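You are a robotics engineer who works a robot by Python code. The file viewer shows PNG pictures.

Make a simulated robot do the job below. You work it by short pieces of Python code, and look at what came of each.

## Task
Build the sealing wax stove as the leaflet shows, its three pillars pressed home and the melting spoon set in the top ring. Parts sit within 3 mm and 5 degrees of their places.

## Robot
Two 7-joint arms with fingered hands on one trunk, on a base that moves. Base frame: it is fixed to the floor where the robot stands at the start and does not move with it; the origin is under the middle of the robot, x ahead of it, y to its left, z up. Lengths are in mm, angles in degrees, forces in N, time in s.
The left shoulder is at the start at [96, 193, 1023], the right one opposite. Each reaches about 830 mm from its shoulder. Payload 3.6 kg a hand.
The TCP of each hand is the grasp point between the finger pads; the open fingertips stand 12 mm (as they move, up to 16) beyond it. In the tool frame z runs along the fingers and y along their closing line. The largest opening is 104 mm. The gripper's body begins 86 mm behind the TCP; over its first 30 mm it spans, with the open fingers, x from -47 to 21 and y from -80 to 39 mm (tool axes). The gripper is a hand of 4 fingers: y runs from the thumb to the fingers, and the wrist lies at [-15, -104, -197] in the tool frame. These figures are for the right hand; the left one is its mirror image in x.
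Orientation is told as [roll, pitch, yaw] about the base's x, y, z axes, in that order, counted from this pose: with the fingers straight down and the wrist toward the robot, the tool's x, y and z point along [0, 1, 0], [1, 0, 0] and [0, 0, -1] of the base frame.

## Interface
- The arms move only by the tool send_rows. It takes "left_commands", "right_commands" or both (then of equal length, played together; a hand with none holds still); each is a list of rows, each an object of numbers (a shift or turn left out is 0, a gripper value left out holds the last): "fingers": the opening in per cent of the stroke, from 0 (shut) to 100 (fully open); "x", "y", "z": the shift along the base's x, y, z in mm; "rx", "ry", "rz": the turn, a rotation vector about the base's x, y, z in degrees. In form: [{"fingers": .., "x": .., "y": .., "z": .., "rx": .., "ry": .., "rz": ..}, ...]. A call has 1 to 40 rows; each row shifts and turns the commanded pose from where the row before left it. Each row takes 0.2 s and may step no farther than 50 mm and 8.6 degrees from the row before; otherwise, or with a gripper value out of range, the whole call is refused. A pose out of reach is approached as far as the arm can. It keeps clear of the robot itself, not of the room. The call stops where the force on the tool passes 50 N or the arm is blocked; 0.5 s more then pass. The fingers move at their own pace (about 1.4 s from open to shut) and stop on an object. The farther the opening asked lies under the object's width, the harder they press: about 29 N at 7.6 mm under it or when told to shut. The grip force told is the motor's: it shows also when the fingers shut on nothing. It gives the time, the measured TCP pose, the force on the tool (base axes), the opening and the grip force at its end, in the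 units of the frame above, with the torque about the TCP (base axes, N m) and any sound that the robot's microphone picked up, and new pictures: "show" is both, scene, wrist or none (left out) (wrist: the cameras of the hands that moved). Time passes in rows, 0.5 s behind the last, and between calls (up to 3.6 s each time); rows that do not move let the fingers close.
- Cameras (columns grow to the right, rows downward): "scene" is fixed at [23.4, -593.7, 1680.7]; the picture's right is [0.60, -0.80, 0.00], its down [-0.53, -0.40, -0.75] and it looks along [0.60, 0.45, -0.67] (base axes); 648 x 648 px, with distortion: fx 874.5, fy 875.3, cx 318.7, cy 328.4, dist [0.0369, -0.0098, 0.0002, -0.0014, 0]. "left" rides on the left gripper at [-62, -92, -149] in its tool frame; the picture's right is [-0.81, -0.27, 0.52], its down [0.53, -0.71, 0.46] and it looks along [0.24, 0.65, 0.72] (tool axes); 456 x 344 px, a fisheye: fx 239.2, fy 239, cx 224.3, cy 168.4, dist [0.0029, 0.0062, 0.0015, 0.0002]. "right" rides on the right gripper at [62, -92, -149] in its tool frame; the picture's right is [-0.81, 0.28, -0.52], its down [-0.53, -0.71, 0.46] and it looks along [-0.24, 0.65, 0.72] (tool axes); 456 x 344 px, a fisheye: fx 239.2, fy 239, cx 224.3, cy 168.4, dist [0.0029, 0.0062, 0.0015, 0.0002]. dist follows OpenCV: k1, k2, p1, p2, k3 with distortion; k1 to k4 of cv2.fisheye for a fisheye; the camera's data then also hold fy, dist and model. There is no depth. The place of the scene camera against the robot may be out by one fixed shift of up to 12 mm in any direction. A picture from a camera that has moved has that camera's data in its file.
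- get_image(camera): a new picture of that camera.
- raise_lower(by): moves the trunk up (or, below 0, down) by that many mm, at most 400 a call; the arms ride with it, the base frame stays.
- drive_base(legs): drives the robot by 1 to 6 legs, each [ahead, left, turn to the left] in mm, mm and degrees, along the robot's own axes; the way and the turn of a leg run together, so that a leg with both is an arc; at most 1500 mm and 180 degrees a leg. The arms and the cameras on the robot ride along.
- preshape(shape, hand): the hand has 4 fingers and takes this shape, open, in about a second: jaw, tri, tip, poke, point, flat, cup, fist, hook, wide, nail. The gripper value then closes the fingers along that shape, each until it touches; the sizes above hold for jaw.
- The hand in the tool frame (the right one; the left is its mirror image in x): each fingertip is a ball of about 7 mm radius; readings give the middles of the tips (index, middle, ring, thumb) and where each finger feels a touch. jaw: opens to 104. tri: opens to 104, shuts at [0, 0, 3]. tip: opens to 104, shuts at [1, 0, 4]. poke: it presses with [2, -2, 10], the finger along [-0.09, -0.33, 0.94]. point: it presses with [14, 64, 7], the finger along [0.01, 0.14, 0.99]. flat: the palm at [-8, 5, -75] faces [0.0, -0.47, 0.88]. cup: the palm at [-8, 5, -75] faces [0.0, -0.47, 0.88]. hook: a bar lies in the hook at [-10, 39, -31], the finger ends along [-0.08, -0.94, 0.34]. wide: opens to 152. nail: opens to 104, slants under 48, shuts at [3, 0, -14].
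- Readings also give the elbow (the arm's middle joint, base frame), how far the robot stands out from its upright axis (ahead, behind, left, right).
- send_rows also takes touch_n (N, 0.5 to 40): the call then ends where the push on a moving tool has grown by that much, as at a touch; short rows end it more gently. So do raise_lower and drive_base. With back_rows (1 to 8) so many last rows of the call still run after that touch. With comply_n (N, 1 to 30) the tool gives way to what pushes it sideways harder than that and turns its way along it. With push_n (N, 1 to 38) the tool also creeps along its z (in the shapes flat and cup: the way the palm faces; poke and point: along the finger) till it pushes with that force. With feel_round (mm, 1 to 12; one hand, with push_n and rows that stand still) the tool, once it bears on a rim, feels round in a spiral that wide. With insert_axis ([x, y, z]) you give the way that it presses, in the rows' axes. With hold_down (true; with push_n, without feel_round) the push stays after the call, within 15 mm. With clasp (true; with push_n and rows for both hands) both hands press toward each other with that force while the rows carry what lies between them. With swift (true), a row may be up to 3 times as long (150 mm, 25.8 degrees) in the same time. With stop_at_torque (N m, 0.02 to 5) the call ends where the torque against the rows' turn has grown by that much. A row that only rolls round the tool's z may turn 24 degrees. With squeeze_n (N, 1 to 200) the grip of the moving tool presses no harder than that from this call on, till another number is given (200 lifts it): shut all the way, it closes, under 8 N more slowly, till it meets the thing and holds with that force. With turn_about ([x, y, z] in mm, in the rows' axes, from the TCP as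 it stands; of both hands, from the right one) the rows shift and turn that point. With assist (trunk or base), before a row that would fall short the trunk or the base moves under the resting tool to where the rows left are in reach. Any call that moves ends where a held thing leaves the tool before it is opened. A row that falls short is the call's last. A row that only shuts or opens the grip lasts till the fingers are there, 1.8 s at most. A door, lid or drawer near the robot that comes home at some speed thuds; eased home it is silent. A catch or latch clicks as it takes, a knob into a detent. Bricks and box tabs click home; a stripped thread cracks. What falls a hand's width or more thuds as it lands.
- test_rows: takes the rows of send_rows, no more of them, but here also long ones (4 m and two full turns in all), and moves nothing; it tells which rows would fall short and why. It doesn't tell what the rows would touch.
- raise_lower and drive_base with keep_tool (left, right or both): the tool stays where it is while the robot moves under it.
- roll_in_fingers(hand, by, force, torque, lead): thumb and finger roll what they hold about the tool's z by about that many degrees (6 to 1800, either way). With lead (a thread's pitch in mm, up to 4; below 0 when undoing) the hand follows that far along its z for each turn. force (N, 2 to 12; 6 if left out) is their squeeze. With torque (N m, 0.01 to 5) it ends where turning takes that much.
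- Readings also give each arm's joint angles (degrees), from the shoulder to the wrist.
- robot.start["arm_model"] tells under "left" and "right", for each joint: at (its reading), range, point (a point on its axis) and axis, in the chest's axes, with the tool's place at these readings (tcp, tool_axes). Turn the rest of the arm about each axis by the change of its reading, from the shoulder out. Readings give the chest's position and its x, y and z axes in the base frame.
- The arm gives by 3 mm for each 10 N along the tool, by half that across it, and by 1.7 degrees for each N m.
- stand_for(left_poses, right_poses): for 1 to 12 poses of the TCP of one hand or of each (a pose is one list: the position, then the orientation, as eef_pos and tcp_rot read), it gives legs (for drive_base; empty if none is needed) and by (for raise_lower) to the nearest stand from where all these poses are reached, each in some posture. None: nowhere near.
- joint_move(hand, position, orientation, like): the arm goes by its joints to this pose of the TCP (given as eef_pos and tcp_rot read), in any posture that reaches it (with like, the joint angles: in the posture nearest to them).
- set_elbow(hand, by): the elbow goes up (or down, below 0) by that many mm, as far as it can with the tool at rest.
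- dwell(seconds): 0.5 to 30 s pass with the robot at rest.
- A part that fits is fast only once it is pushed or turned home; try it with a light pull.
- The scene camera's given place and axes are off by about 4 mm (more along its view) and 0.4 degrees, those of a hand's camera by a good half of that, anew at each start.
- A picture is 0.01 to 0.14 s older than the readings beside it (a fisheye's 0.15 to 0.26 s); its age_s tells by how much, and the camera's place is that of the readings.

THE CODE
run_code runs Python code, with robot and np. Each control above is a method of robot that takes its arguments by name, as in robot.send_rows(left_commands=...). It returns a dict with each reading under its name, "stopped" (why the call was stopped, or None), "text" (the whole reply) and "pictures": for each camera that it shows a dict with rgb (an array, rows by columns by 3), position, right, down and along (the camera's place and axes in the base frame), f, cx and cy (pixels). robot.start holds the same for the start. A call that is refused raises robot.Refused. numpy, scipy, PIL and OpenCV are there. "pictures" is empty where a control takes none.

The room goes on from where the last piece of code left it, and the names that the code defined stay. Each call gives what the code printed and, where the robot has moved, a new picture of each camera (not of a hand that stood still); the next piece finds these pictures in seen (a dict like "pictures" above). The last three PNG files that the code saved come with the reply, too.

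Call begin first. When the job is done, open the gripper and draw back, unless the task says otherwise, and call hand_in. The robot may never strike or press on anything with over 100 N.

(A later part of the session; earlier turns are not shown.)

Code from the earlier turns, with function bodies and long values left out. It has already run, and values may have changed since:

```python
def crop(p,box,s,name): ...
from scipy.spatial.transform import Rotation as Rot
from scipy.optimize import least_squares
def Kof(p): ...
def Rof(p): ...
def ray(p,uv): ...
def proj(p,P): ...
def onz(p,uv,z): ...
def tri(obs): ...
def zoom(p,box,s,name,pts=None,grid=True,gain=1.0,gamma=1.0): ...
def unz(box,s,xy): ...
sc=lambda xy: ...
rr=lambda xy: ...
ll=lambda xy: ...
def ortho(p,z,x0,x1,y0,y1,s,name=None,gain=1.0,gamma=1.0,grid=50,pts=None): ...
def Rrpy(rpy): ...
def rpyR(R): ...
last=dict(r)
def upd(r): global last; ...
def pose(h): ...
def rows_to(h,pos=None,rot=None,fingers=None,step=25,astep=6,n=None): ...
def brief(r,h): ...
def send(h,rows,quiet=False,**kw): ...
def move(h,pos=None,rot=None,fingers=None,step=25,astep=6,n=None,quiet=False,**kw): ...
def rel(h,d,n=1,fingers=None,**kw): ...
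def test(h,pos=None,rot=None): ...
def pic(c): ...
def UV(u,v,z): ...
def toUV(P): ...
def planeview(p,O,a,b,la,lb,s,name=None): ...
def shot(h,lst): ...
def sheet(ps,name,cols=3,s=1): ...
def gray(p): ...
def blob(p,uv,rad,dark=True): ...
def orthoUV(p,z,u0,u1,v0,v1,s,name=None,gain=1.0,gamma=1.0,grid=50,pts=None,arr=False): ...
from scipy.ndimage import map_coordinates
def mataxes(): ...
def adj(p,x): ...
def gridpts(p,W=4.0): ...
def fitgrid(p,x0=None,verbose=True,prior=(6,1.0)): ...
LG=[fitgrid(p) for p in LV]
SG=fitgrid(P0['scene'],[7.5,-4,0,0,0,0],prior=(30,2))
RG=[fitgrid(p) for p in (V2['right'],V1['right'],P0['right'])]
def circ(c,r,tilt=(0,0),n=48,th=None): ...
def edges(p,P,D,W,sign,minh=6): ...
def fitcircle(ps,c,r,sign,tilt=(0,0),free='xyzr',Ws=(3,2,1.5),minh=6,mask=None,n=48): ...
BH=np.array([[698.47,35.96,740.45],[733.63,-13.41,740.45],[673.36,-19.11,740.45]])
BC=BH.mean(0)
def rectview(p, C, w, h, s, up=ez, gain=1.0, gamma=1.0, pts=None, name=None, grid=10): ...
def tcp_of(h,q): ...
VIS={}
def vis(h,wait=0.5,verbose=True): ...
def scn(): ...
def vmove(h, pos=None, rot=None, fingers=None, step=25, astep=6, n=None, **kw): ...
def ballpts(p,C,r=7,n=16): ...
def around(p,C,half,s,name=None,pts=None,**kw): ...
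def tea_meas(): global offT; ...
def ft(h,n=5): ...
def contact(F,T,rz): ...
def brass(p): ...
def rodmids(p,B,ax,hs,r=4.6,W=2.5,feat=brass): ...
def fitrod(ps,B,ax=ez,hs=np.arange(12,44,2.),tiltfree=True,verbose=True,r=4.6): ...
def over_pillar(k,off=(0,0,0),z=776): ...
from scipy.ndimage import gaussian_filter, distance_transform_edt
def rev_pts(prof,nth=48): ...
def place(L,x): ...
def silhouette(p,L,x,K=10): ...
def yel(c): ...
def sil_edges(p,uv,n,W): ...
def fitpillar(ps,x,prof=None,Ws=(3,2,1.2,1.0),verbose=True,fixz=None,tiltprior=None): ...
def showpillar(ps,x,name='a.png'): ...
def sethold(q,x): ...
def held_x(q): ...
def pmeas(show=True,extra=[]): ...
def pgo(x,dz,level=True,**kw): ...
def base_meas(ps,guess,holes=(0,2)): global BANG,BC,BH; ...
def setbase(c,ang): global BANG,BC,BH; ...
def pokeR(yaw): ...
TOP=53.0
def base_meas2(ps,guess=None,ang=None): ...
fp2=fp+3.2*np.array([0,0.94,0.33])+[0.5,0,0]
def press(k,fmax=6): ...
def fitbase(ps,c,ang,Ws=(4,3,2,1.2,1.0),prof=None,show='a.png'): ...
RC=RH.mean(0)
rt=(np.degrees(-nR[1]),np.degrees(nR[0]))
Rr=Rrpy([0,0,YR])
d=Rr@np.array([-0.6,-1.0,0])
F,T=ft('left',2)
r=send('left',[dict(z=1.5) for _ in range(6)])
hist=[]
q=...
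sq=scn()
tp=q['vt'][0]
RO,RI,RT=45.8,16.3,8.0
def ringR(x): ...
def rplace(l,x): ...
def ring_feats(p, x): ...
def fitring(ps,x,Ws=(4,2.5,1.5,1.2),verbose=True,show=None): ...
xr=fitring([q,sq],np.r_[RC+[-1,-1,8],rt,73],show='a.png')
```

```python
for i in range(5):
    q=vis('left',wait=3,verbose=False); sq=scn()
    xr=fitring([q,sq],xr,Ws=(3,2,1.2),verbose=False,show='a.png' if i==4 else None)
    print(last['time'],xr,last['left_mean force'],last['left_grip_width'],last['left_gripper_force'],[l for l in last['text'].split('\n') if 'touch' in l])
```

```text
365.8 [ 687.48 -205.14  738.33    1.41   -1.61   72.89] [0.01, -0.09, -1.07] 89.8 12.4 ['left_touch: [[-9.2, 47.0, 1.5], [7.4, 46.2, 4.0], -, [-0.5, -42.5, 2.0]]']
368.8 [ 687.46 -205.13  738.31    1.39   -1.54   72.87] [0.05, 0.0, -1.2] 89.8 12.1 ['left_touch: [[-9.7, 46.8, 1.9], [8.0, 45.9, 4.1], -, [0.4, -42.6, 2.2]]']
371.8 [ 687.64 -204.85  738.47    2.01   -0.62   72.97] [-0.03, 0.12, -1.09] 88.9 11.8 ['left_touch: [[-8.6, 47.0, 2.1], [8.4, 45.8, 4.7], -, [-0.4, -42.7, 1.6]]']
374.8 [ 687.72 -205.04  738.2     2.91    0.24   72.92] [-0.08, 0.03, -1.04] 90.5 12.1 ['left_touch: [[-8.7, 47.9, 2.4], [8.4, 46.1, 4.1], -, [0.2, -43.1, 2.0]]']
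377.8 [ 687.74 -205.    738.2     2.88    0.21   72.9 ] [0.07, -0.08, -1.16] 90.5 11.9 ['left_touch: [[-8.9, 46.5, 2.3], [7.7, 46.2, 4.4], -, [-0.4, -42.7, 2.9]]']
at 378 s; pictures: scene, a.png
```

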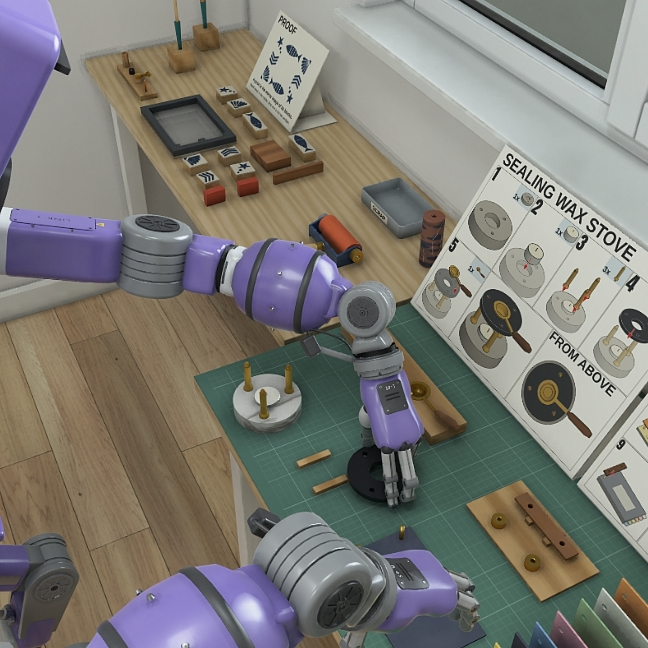

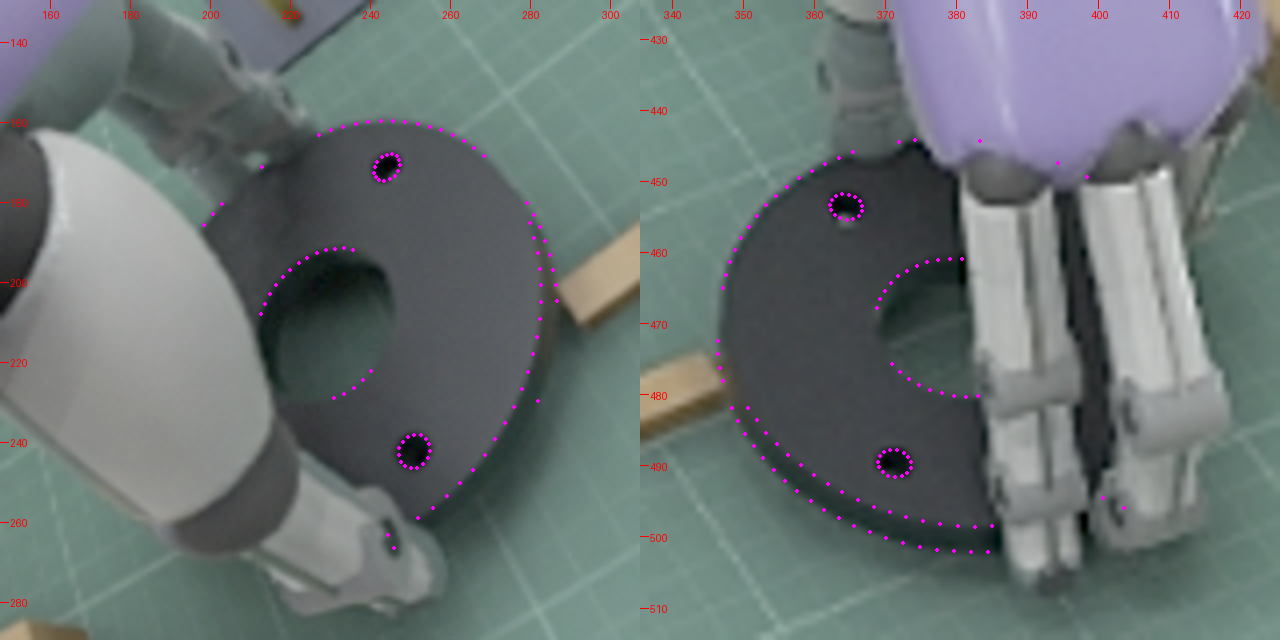

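```python
RHOLD={}
def rsethold(q,x):
    tp,tR=q['vt']; RHOLD['c']=(x[:3]-tp)@tR; RHOLD['R']=tR.T@ringR(x).as_matrix()
def rheld_x(q):
    tp,tR=q['vt']; R=tR@RHOLD['R']; n=R[:,2]; t=np.degrees([-n[1],n[0]])
    Z=Rot.from_rotvec([t[0],t[1],0],degrees=True).as_matrix().T@R
    return np.r_[tp+tR@RHOLD['c'],t,np.degrees(np.arctan2(Z[1,0],Z[0,0]))]
def rmeas(show=True,wait=0.5,extra=[]):
    q=vis('left',wait=wait,verbose=False); sq=scn()
    x=fitring([q,sq]+extra,rheld_x(q),Ws=(3,2,1.2),show='a.png' if show else None); rsethold(q,x)
    hb=rplace(np.array([[35*np.cos(np.radians(a)),35*np.sin(np.radians(a)),-RT] for a in(0,-120,-240)]),x)-(BH+[0,0,TOP])
    print('  hole bottoms - pin tops',hb.round(2).tolist(),'F',last['left_mean force'],'w',last['left_grip_width'])
    return x,hb
def rgo(ztop,**kw):
    Rn=Rot.from_euler('z',BANG+120,degrees=True).as_matrix()@RHOLD['R'].T
    return vmove('left',np.r_[BC[:2],ztop]-Rn@RHOLD['c'],Rn,**kw)
rsethold(q,xr)
r=rel('left',[0,0,90],n=9); assert r['stopped'] is None
vis('left',verbose=False)
r=rgo(830,step=12); assert r['stopped'] is None
xr,hb=rmeas()
```

```text
t=379.9 left: pos [688.8, -208.1, 830.4] rot [0.0, 0.3, -121.8] F [0.3, -1.5, -1.7] T [0.0, 0.03, 0.0] w 90.5 gf 10.9 stopped=None left joints allow a turn about the tool's z of: [10.0, -120.0] | left_touch: [[-8.8, 46.9, 3.4], [8.0, 46.9, 3.4], -, [0.0, -43.1, 2.2]]
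t=384.4 left: pos [699.3, 4.7, 835.0] rot [1.8, -1.9, -103.3] F [-0.4, -0.6, -1.2] T [0.01, 0.01, 0.02] w 90.1 gf 11.6 stopped=None left joints allow a turn about the tool's z of: [160.0, -160.0] | left_touch: [[-8.9, 47.2, 3.0], [7.2, 46.2, 4.8], -, [-0.3, -44.0, 1.6]]
ring [698.7    3.78 832.27   0.48  -0.4   91.38] infl [-0.07  0.08] n [{'o': 41, 'i': 16, 't': 23, 'h': 24}, {'o': 57, 'i': 16, 't': 20, 'h': 32}] med 0.12
  hole bottoms - pin tops [[-1.3, 0.47, 31.11], [-1.73, 0.21, 30.9], [-1.74, 0.71, 30.46]] F [0.28, -0.48, -1.14] w 90.1
at 385 s; pictures: scene, left, a.png
```

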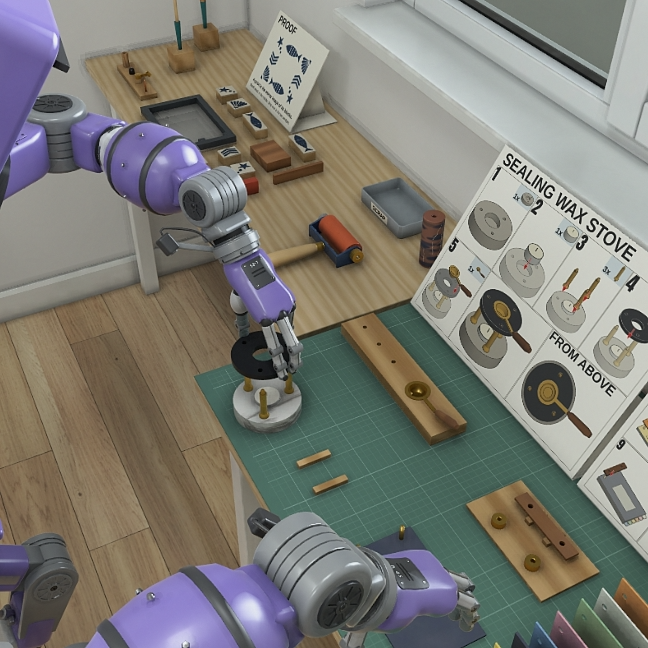

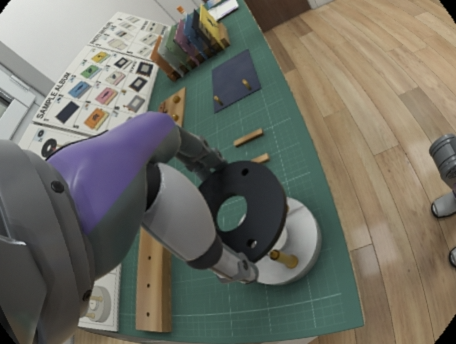

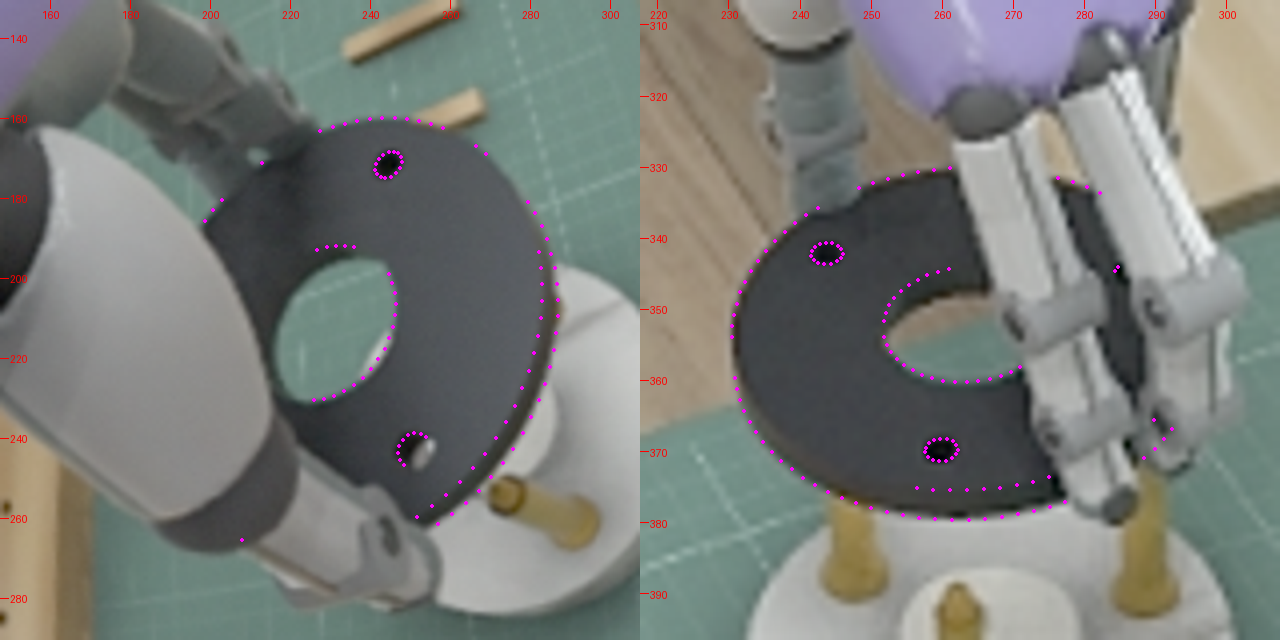

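```python
rgo(804.5,step=6,touch_n=2.5); xr,hb=rmeas(False)
for i in range(4):
    e=-hb.mean(0)
    if np.linalg.norm(e[:2])<0.55: break
    rel('left',[e[0]*0.75,e[1]*0.75,0],touch_n=2.5,quiet=True); xr,hb=rmeas(False)
xr,hb=rmeas()
```

```text
t=386.5 left: pos [701.6, 4.3, 806.1] rot [1.4, -2.8, -102.7] F [-1.0, 0.7, -1.7] T [0.0, -0.02, 0.0] w 89.6 gf 12.0 stopped=None left joints allow a turn about the tool's z of: [160.0, -160.0] | left_touch: [[-7.5, 47.5, 2.7], [7.4, 46.1, 3.7], -, [-0.9, -43.6, 1.1]]
ring [695.62  -2.07 808.74   1.52  -0.49  92.71] infl [-0.18  0.03] n [{'o': 37, 'i': 15, 't': 18, 'h': 22}, {'o': 43, 'i': 13, 't': 19, 'h': 11}] med 0.25
  hole bottoms - pin tops [[-5.19, -5.27, 8.21], [-4.42, -4.77, 7.13], [-4.38, -5.67, 6.54]] F [-0.02, -0.07, -1.24] w 89.6
ring [704.32   7.74 804.26  -0.61  -0.36  92.24] infl [-0.09  0.09] n [{'o': 41, 'i': 15, 't': 21, 'h': 23}, {'o': 56, 'i': 16, 't': 20, 'h': 35}] med 0.12
  hole bottoms - pin tops [[3.78, 4.26, 2.43], [4.12, 4.48, 3.17], [4.14, 4.07, 2.82]] F [-0.08, 0.25, -0.89] w 89.6
ring [700.9    3.64 804.42  -0.72  -0.23  92.16] infl [-0.03  0.13] n [{'o': 38, 'i': 15, 't': 21, 'h': 23}, {'o': 56, 'i': 16, 't': 21, 'h': 35}] med 0.1
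  hole bottoms - pin tops [[0.39, 0.15, 2.52], [0.67, 0.33, 3.3], [0.68, 0.0, 3.08]] F [-0.03, 0.24, -1.07] w 89.6
ring [700.61   3.05 803.82  -0.79  -0.36  92.38] infl [0.05 0.12] n [{'o': 38, 'i': 15, 't': 20, 'h': 24}, {'o': 55, 'i': 16, 't': 25, 'h': 35}] med 0.14
  hole bottoms - pin tops [[-0.01, -0.46, 1.89], [0.45, -0.16, 2.79], [0.47, -0.71, 2.44]] F [-0.09, -0.41, -1.29] w 89.6
ring [700.27   3.1  803.86  -0.72  -0.29  92.32] infl [0.   0.12] n [{'o': 38, 'i': 15, 't': 21, 'h': 23}, {'o': 55, 'i': 16, 't': 23, 'h': 36}] med 0.1
  hole bottoms - pin tops [[-0.33, -0.39, 1.96], [0.08, -0.13, 2.77], [0.1, -0.61, 2.49]] F [0.13, -0.11, -1.48] w 89.6
at 391 s; pictures: scene, left, a.png
```

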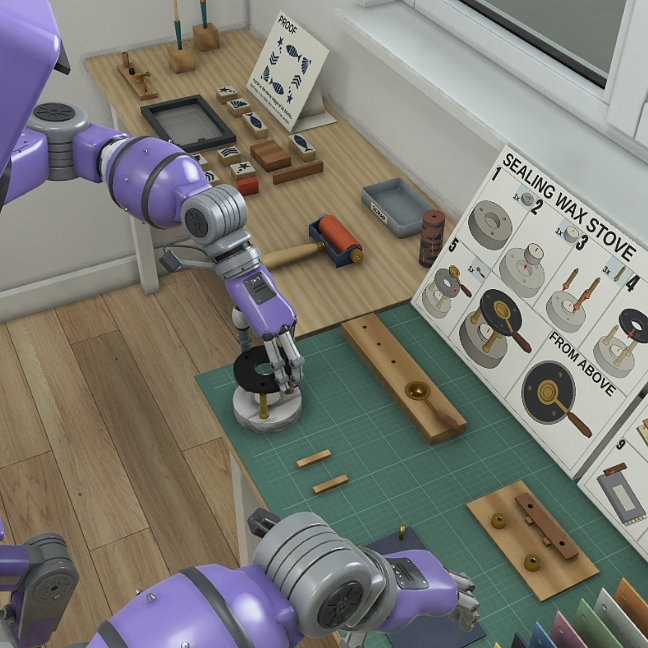

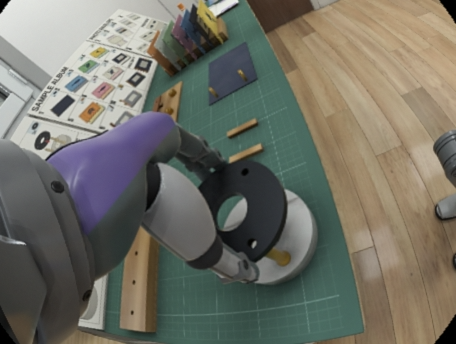

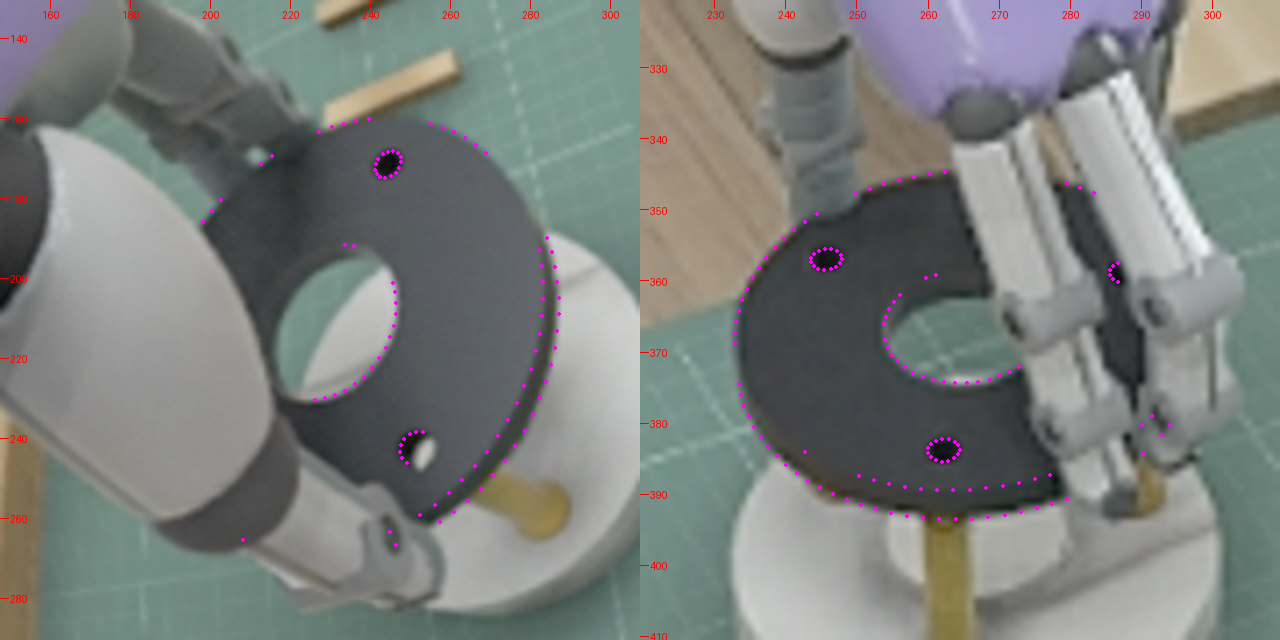

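```python
r=send('left',[dict(y=0.3,z=-0.7)]+[dict(z=-0.7) for _ in range(16)],touch_n=3.5)
xr,hb=rmeas()
```

```text
t=394.9 left: pos [701.5, 5.8, 797.2] rot [1.3, -2.8, -102.8] F [0.9, -0.1, 0.5] T [0.05, 0.02, -0.02] w 88.7 gf 12.3 stopped=stopped in row 17 (left hand): the force on the tool changed by as much as was asked; the commanded pose now lies on the row's line, as far along as the tool got left joints allow a turn about the tool's z of: [160.0, -160.0] | heard: pop, pop, pop | stopped in row 17 (left hand): the force on the tool changed by as much as was asked; the commanded pose now lies on the row's line, as far along as the tool got | left_touch: [[-8.1, 46.7, 2.2], [7.4, 45.8, 2.8], -, [-0.9, -43.2, 2.3]]
ring [700.24   5.02 794.47  -0.56  -0.2   92.31] infl [-0.04  0.38] n [{'o': 40, 'i': 15, 't': 20, 'h': 22}, {'o': 56, 'i': 16, 't': 23, 'h': 26}] med 0.13
  hole bottoms - pin tops [[-0.36, 1.55, -7.33], [0.04, 1.81, -6.71], [0.06, 1.33, -6.9]] F [0.28, 0.03, 0.57] w 88.7
at 395 s; pictures: scene, left, a.png
```

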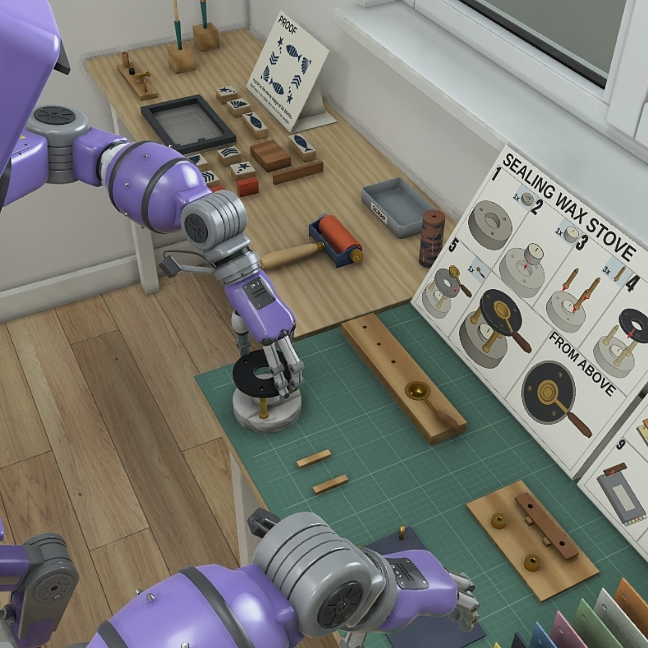

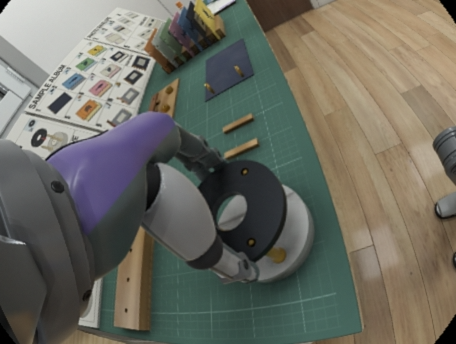

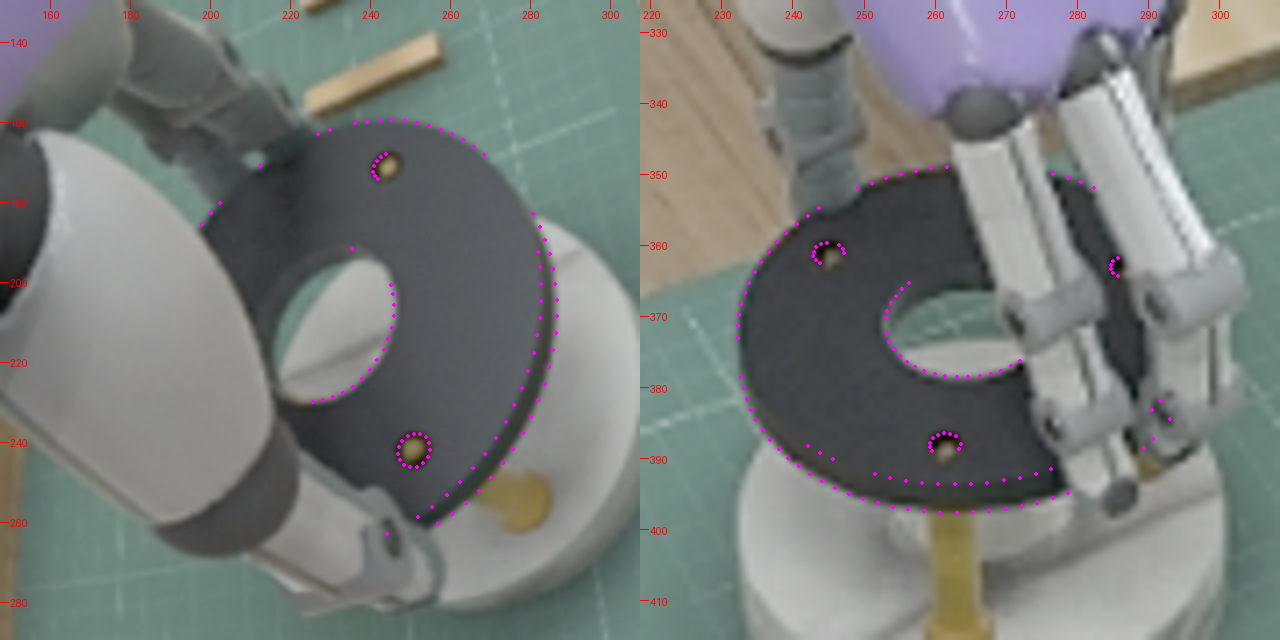

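```python
q=VIS['left']; sq=scn()
xc=fitcircle([q,sq],BC,50.15,-1,free='xy',Ws=(3,2,1.5),mask=lambda p,P,D:(D@(p['position']-BC))>0 if p['model']!='fisheye' else (D@np.array([-1,0.2,0]))>0.4)
for i in range(6):
    r=rel('left',[0,0,0.6],quiet=True); s=[l for l in r['text'].split('\n') if 'hear' in l]
    q=vis('left',verbose=False); print(last['left_mean force'],q['vt'][0],last['left_grip_width'],s,[l for l in last['text'].split('\n') if 'hear' in l])
    if last['left_mean force'][2]<-3.3: break
xr,hb=rmeas()
```

```text
circle [700.3    3.83 740.45  50.15   0.     0.  ] n 37 med 0.11
[0.1, -0.27, -0.56] [701.77   8.   797.67] 88.5 [] []
[0.02, -0.32, -0.86] [701.8    7.97 797.71] 88.5 [] []
[-0.14, -0.09, -1.13] [701.97   7.95 798.28] 88.5 [] []
[0.51, -0.07, -0.78] [701.25   7.41 798.82] 88.5 [] []
[-0.31, -0.2, -1.29] [702.6    7.   799.69] 89.2 [] []
[-0.35, -0.33, -1.15] [702.12   7.77 800.24] 89.2 [] []
ring [700.33   4.89 797.32  -0.69  -0.79  92.08] infl [-0.03  0.11] n [{'o': 35, 'i': 15, 't': 22, 'h': 23}, {'o': 54, 'i': 16, 't': 20, 'h': 34}] med 0.13
  hole bottoms - pin tops [[-0.05, 1.41, -4.57], [0.15, 1.54, -3.51], [0.16, 1.3, -4.32]] F [0.36, -0.06, -1.06] w 89.2
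at 402 s; pictures: scene, left, a.png
```

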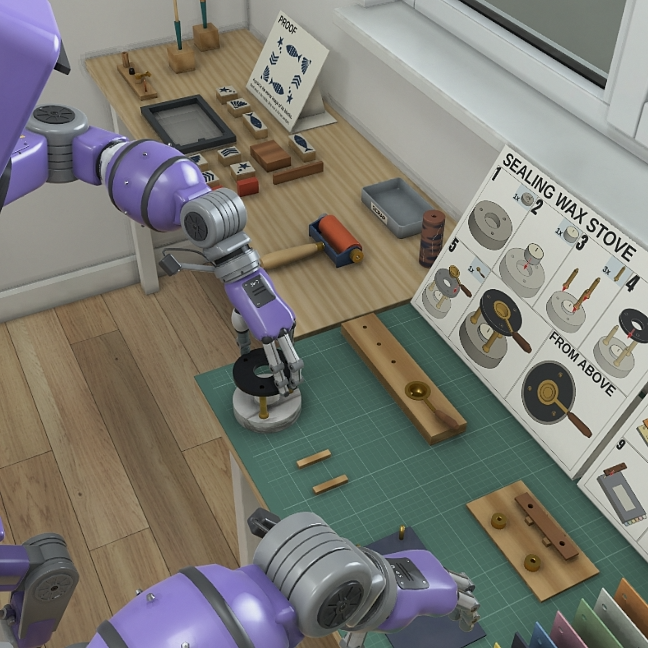

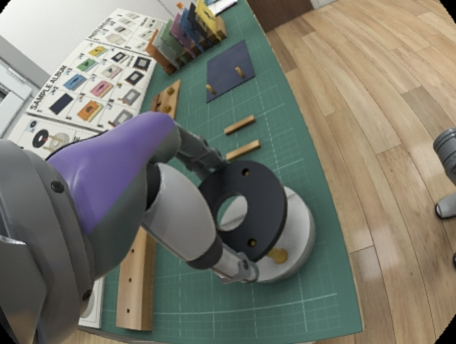

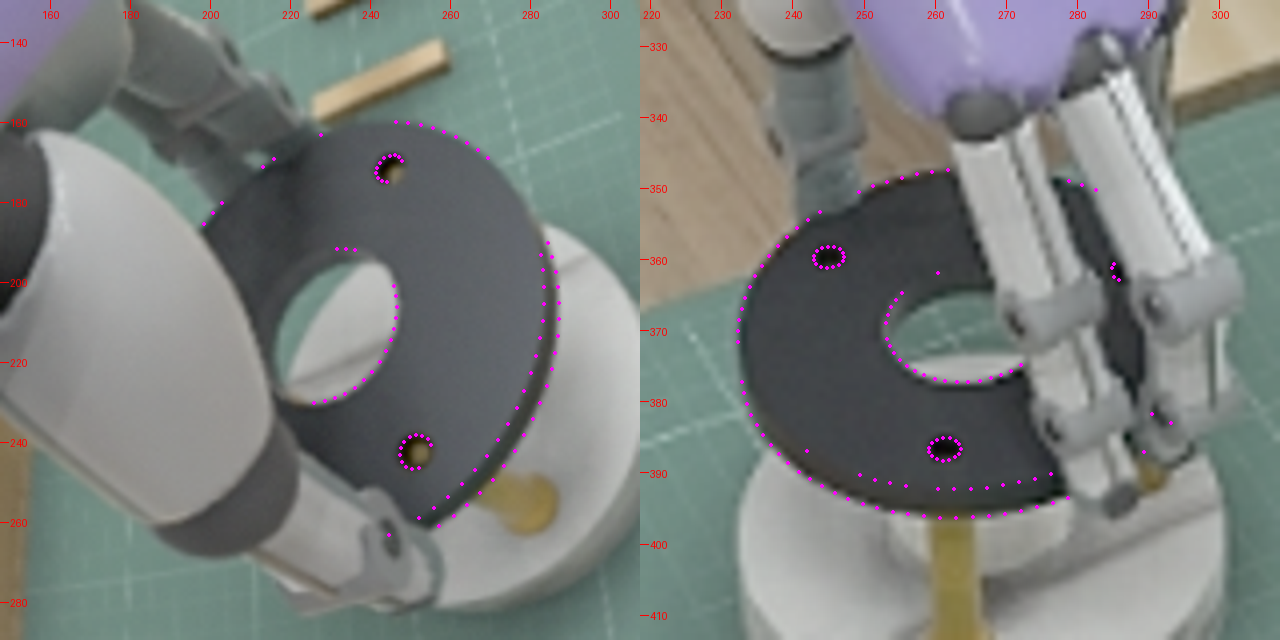

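```python
def heard(r): return [l for l in r['text'].split('\n') if 'hear' in l]
def basexy(q,sq):
    return fitcircle([q,sq],BC,50.15,-1,free='xy',Ws=(3,2,1.5),mask=lambda p,P,D:(D@(p['position']-BC))>0 if p['model']!='fisheye' else (D@np.array([-1,0.2,0]))>0.4)
r=rel('left',[0,-1.1,0]); xr,hb=rmeas(False); basexy(VIS['left'],scn())
r=send('left',[dict(z=-0.6) for _ in range(8)],touch_n=3.5); xr,hb=rmeas(False); basexy(VIS['left'],scn())
for i in range(5):
    r=rel('left',[0,0,-0.8],quiet=True); s=heard(r)
    q=vis('left',verbose=False); print(last['left_mean force'],q['vt'][0],last['left_grip_width'],s,heard(last))
    if last['left_mean force'][2]>7 or np.linalg.norm(last['left_mean force'][:2])>2: break
xr,hb=rmeas(); basexy(VIS['left'],scn())
```

```text
t=402.0 left: pos [702.3, 4.3, 799.7] rot [1.3, -3.0, -102.7] F [-0.4, 0.6, -1.1] T [-0.01, 0.01, -0.01] w 89.2 gf 11.7 stopped=None left joints allow a turn about the tool's z of: [160.0, -160.0] | left_touch: [[-9.5, 46.3, 3.4], [8.3, 45.8, 3.8], -, [-0.3, -42.9, 2.4]]
ring [700.71   4.04 796.96  -0.67  -0.67  92.1 ] infl [-0.05  0.06] n [{'o': 37, 'i': 15, 't': 20, 'h': 23}, {'o': 55, 'i': 16, 't': 25, 'h': 36}] med 0.12
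  hole bottoms - pin tops [[0.31, 0.56, -4.92], [0.52, 0.7, -3.94], [0.54, 0.43, -4.62]] F [-0.18, 0.14, -1.21] w 89.2
circle [700.31   3.85 740.45  50.15   0.     0.  ] n 37 med 0.1
t=405.0 left: pos [701.2, 4.7, 796.3] rot [1.3, -2.9, -102.8] F [0.9, -0.3, 1.2] T [0.07, -0.04, -0.05] w 89.1 gf 11.9 stopped=stopped in row 8 (left hand): the force on the tool changed by as much as was asked; the commanded pose now lies on the row's line, as far along as the tool got left joints allow a turn about the tool's z of: [160.0, -160.0] | heard: snap | stopped in row 8 (left hand): the force on the tool changed by as much as was asked; the commanded pose now lies on the row's line, as far along as the tool got | left_touch: [[-7.7, 47.9, 1.7], [8.4, 46.5, 4.1], -, [0.3, -42.9, 1.3]]
ring [699.9    3.78 794.28  -0.13   0.3   91.8 ] infl [-0.05  0.5 ] n [{'o': 41, 'i': 16, 't': 21, 'h': 22}, {'o': 56, 'i': 16, 't': 21, 'h': 8}] med 0.14
  hole bottoms - pin tops [[-0.46, 0.39, -7.24], [-0.51, 0.36, -7.3], [-0.51, 0.42, -6.97]] F [0.46, 0.04, 1.02] w 89.1
circle [700.32   3.86 740.45  50.15   0.     0.  ] n 37 med 0.12
[0.6, 0.01, 1.13] [701.19   6.69 796.88] 89.1 [] []
[0.4, 0.08, 2.26] [701.21   6.69 796.61] 89.1 [] []
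[-0.14, 1.03, 3.87] [701.58   6.15 796.39] 89.0 [] []
[0.51, 1.09, 4.58] [701.5    6.19 796.33] 89.0 [] []
[0.09, 1.02, 5.88] [701.37   6.08 796.06] 88.9 [] []
ring [699.95   3.49 794.23   0.1   -0.15  91.81] infl [-0.03  0.53] n [{'o': 42, 'i': 16, 't': 20, 'h': 20}, {'o': 55, 'i': 16, 't': 22, 'h': 13}] med 0.12
  hole bottoms - pin tops [[-0.36, 0.12, -7.16], [-0.4, 0.1, -7.16], [-0.4, 0.15, -7.33]] F [0.35, 0.91, 6.19] w 88.9
circle [700.34   3.82 740.45  50.15   0.     0.  ] n 37 med 0.1
at 410 s; pictures: scene, left, a.png
```

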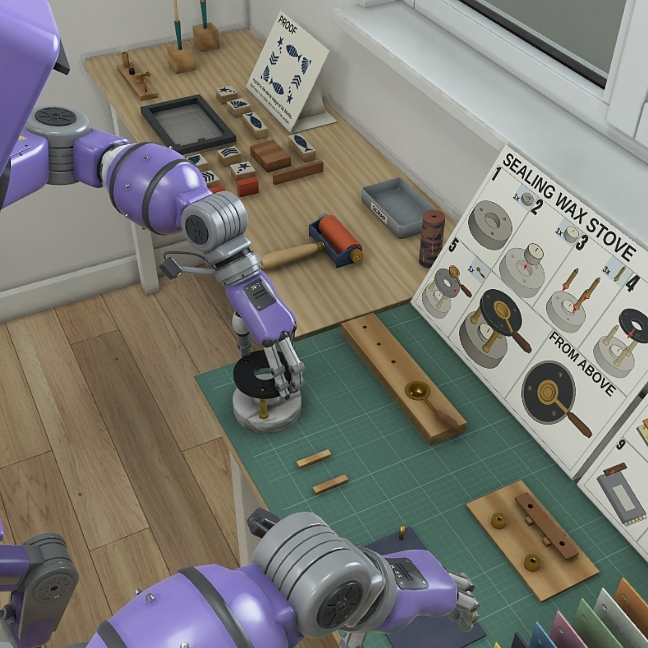

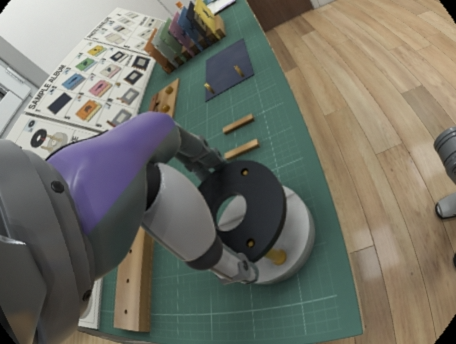

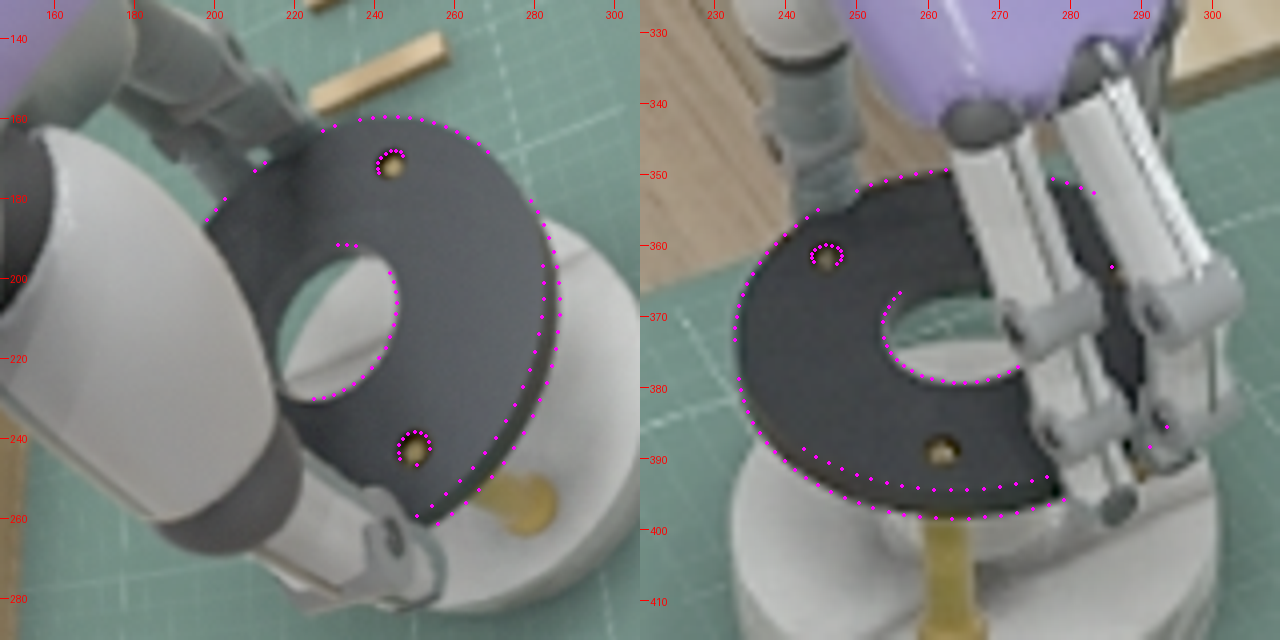

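```python
for i in range(8):
    r=rel('left',[0,0,-0.8],quiet=True); s=heard(r)
    q=vis('left',verbose=False); print(last['left_mean force'],last['left_ft_torque'],q['vt'][0],last['left_grip_width'],s,heard(last))
    if last['left_mean force'][2]>14.5 or np.linalg.norm(last['left_mean force'][:2])>2.5: break
xr,hb=rmeas(); basexy(VIS['left'],scn())
```

```text
[-0.18, 2.07, 7.2] [0.05, 0.0, 0.02] [701.27   5.79 795.75] 88.6 ['heard: snap'] []
[-1.06, 1.04, 7.73] [0.04, 0.03, 0.01] [701.46   5.84 795.55] 88.6 [] []
[0.2, -0.14, 8.41] [-0.03, 0.0, -0.02] [701.37   6.1  795.15] 88.6 [] []
[0.5, 2.0, 9.0] [-0.02, 0.01, -0.07] [701.5    5.79 794.96] 88.6 ['heard: snap'] []
[0.89, 1.12, 10.5] [-0.03, 0.03, -0.04] [701.48   5.93 794.3 ] 88.6 [] []
[-0.45, 0.97, 10.08] [-0.02, 0.01, -0.03] [701.99   5.88 793.76] 88.6 [] []
[0.05, 1.93, 10.35] [0.0, 0.05, -0.03] [701.97   5.57 793.15] 88.5 [] []
[-0.82, 1.47, 10.23] [-0.05, 0.02, -0.01] [702.23   5.51 792.82] 88.8 [] []
ring [699.86   3.31 794.4   -0.08  -0.22  91.85] infl [-0.03  0.54] n [{'o': 40, 'i': 15, 't': 21, 'h': 19}, {'o': 56, 'i': 16, 't': 23, 'h': 10}] med 0.14
  hole bottoms - pin tops [[-0.45, -0.08, -7.11], [-0.46, -0.08, -6.91], [-0.46, -0.07, -7.14]] F [-0.35, 1.92, 10.09] w 88.8
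circle [700.27   3.74 740.45  50.15   0.     0.  ] n 37 med 0.11
at 418 s; pictures: scene, left, a.png
```

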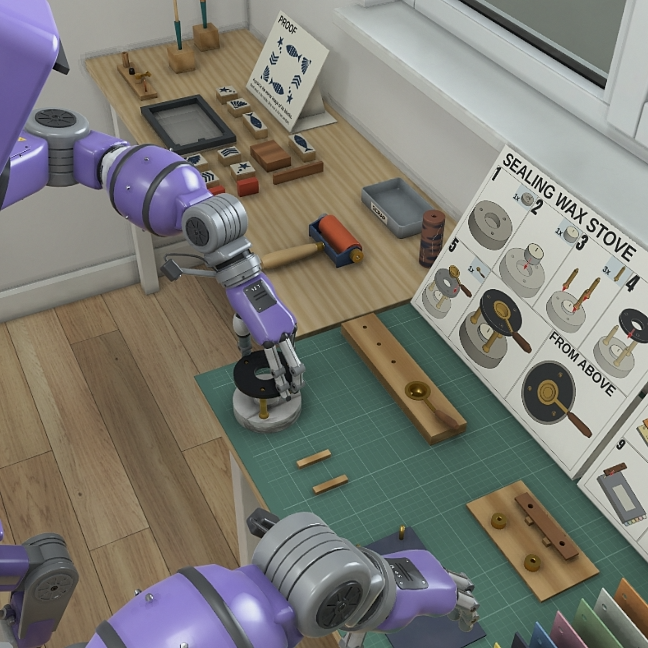

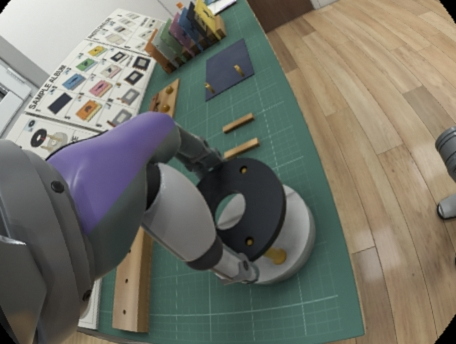

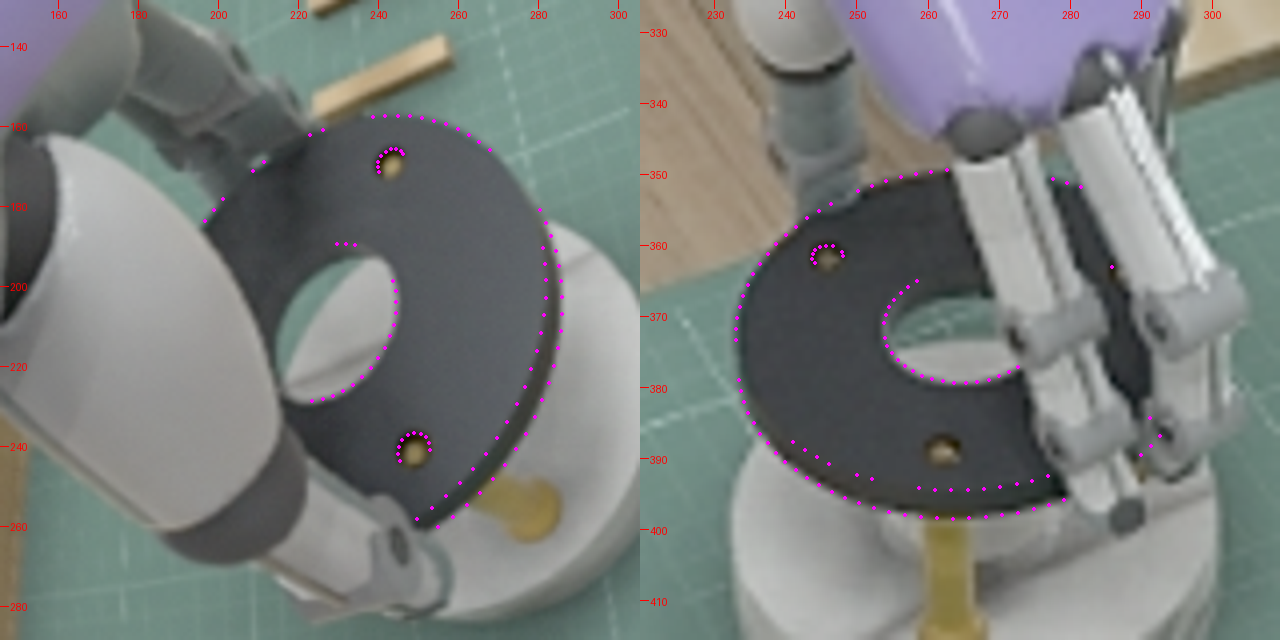

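```python
SOUNDS=[]
def upd(r):
    global last
    for k,v in r.items():
        if k not in('pictures',): last[k]=v
    h=[l for l in r['text'].split('\n') if l.startswith('heard')]
    if h: SOUNDS.append((r.get('time'),h)); print('>>>',r.get('time'),h)
    return r
for i in range(5):
    r=rel('left',[0,0.2,1.0],quiet=True); r=upd(robot.dwell(seconds=0.5)); print(r['left_mean force'])
    if r['left_mean force'][2]<3: break
r=send('left',[dict(fingers=100)])
q=vis('left'); print(last['left_mean force'],last['left_fingertips'])
r=send('left',[dict(z=3.)]*6,touch_n=2)
rel('left',[0,0,40],n=4); q=vis('left'); sq=scn()
xr=fitring([q,sq],xr,show='a.png'); basexy(q,sq)
```

```text
[-0.02, 2.6, 9.66]
[0.06, 2.22, 7.83]
[-0.52, 1.37, 5.93]
[-0.48, -0.93, 4.05]
[-0.27, -1.05, 4.27]
t=424.6 left: pos [703.2, 3.5, 792.6] rot [1.5, -3.1, -102.7] F [0.1, -0.5, -0.3] T [-0.01, 0.01, 0.0] w 102.9 gf 0.1 stopped=None left joints allow a turn about the tool's z of: [160.0, -160.0] | left_mean force: [-0.06, -0.03, -0.06]
vis left [702.08   5.84 793.82] [   1.46   -3.24 -102.65] read [703.2   3.5 792.7] F [-0.8, 0.3, 0.4]
[0.13, 0.19, 0.36] [[-9.3, 58.0, 2.5], [9.1, 59.3, 3.8], [25.9, -7.4, -56.2], [-0.3, -58.6, 1.7]]
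t=426.8 left: pos [701.3, 5.7, 808.9] rot [1.5, -2.9, -102.7] F [-0.1, 0.4, 0.6] T [-0.02, 0.0, -0.01] w 103.2 gf 0.1 stopped=None left joints allow a turn about the tool's z of: [170.0, -160.0]
t=428.1 left: pos [702.3, 5.2, 850.0] rot [1.5, -2.9, -102.7] F [-0.2, -1.1, 0.2] T [-0.01, 0.0, -0.02] w 103.2 gf 0.0 stopped=None left joints allow a turn about the tool's z of: [160.0, -200.0]
vis left [701.47   7.66 851.21] [   1.61   -2.91 -102.64] read [702.3   5.1 849.7] F [-0.6, 0.7, 0.2]
ring [699.69   3.57 794.47   0.02   0.04  91.43] infl [-0.06  0.59] n [{'o': 60, 'i': 16, 't': 23, 'h': 11}, {'o': 80, 'i': 22, 't': 46, 'h': 0}] med 0.07
circle [700.29   3.71 740.45  50.15   0.     0.  ] n 37 med 0.13
at 429 s; pictures: scene, left, a.png
```

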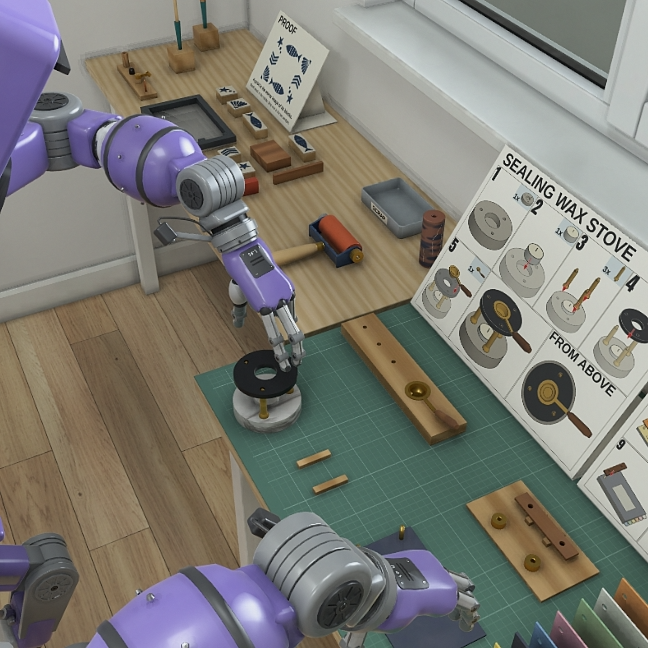

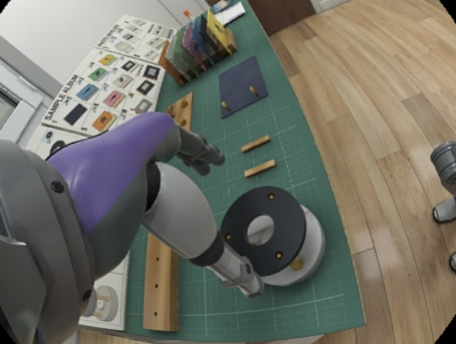

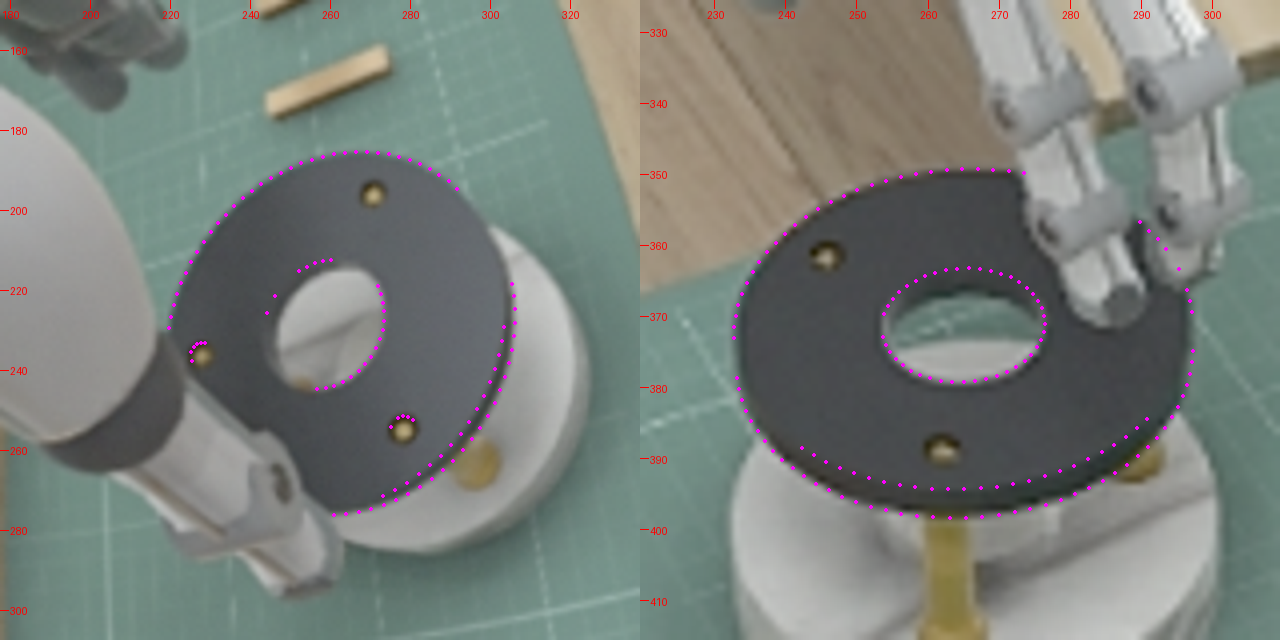

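```python
setbase(np.array([700.2,3.6,740.45]),-28.3)
r=upd(robot.preshape(shape='poke',hand='left')); vis('left',verbose=False)
Rk=pokeR(-70)
def pressring(k,fmax=6.5):
    pt=BC+(BH[k]-BC)*27/35; pt[2]=794.4
    p=VIS['left']['vt'][0]; g=pt-Rk@fp2
    vmove('left',g+[0,0,25],Rk,step=12,astep=5,touch_n=3,quiet=True); vis('left',verbose=False)
    vmove('left',g+[0,0,5],Rk,step=6,touch_n=3,quiet=True); q=vis('left',verbose=False)
    print('err',q['vt'][0]-g)
    r=send('left',[dict(z=-0.8) for _ in range(12)],touch_n=2.5,quiet=True); print(r['stopped'])
    for i in range(5):
        r=rel('left',[0,0,-1.2],quiet=True); r=upd(robot.dwell(seconds=0.5))
        F=np.array(last['left_mean force']); print(F)
        if F[2]>fmax or np.linalg.norm(F[:2])>2: break
    rel('left',[0,0,25],n=3,quiet=True); vis('left',verbose=False)
vmove('left',[700,0,845],Rk,astep=5,touch_n=3,quiet=True); vis('left')
for k in (1,2,0): pressring(k)
print(SOUNDS)
```

```text
vis left [699.85  -1.41 843.36] [ -5.64 -19.12 -69.23] read [699.9  -3.5 844. ] F [0.3, 0.2, 1.6]
err [-0.5  -0.13  5.36]
stopped in row 10 (left hand): the force on the tool changed by as much as was asked; the commanded pose now lies on the row's line, as far along as the tool got
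[-0.27  0.57  2.45]
[ 0.28 -0.2   3.59]
[ 1.25 -1.95  7.4 ]
err [ 1.64 -0.09  4.01]
stopped in row 7 (left hand): the force on the tool changed by as much as was asked; the commanded pose now lies on the row's line, as far along as the tool got
[-0.31  0.95  2.25]
[-0.39  0.53  3.15]
[ 0.52 -0.26  5.07]
[ 0.48 -0.67  8.57]
err [-0.26  0.54  5.04]
stopped in row 8 (left hand): the force on the tool changed by as much as was asked; the commanded pose now lies on the row's line, as far along as the tool got
[-0.45  0.63  4.17]
[0.16 0.85 6.03]
[0.62 2.21 8.59]
[]
at 468 s; pictures: scene, left
```

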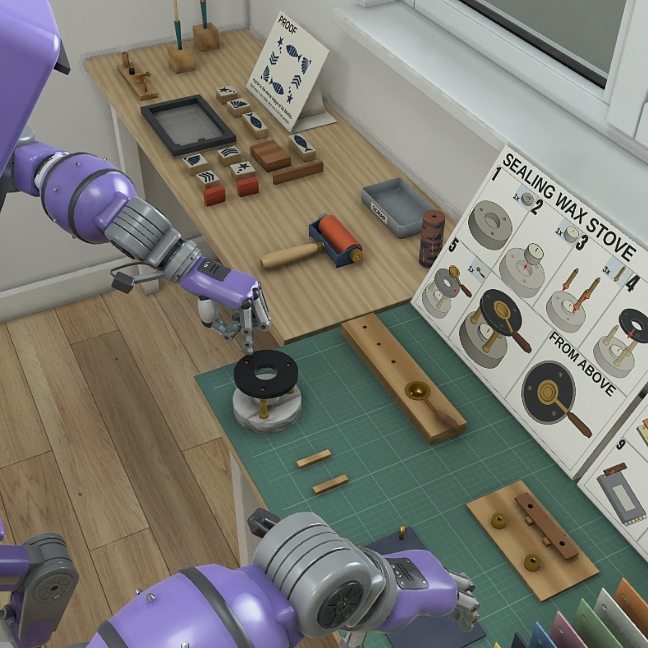

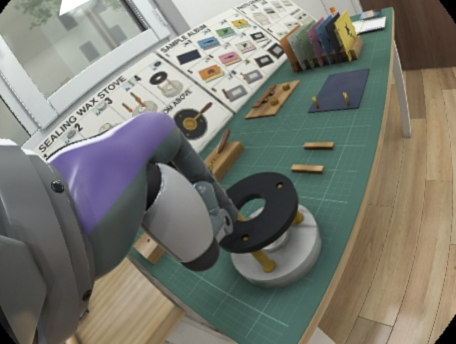

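```python
rel('left',[0,0,40],n=3,quiet=True)
r=upd(robot.preshape(shape='tri',hand='left')); vis('left',verbose=False)
SV=[]
vmove('left',[780,-100,850],[0,0,-45],step=20,astep=5,fingers=35,quiet=True); SV.append(vis('left'))
vmove('left',[815,-190,805],[0,0,-26.5],step=15,astep=5,quiet=True); SV.append(vis('left'))
vmove('left',[850,-170,805],[0,0,-75],step=15,astep=5,quiet=True); SV.append(vis('left'))
SP=np.array([828,-208,745.])
sheet([around(SV[1],SP,80,4),around(SV[2],SP,80,4),around(SG,SP,45,640/90),around(RG[0],SP,64,5)],'a.png',cols=2)
```

```text
vis left [ 780.42 -102.94  851.73] [  0.15  -0.03 -44.94] read [ 781.4 -103.6  851.2] F [0.0, -0.6, 0.6]
vis left [ 814.32 -187.44  804.58] [ -0.32   0.38 -26.57] read [ 814.3 -187.2  805. ] F [-0.4, 0.1, 0.3]
vis left [ 849.58 -169.88  803.93] [  0.14  -0.35 -75.01] read [ 848.7 -171.1  804.9] F [-0.2, -0.5, -0.5]
at 479 s; pictures: scene, left, a.png
```

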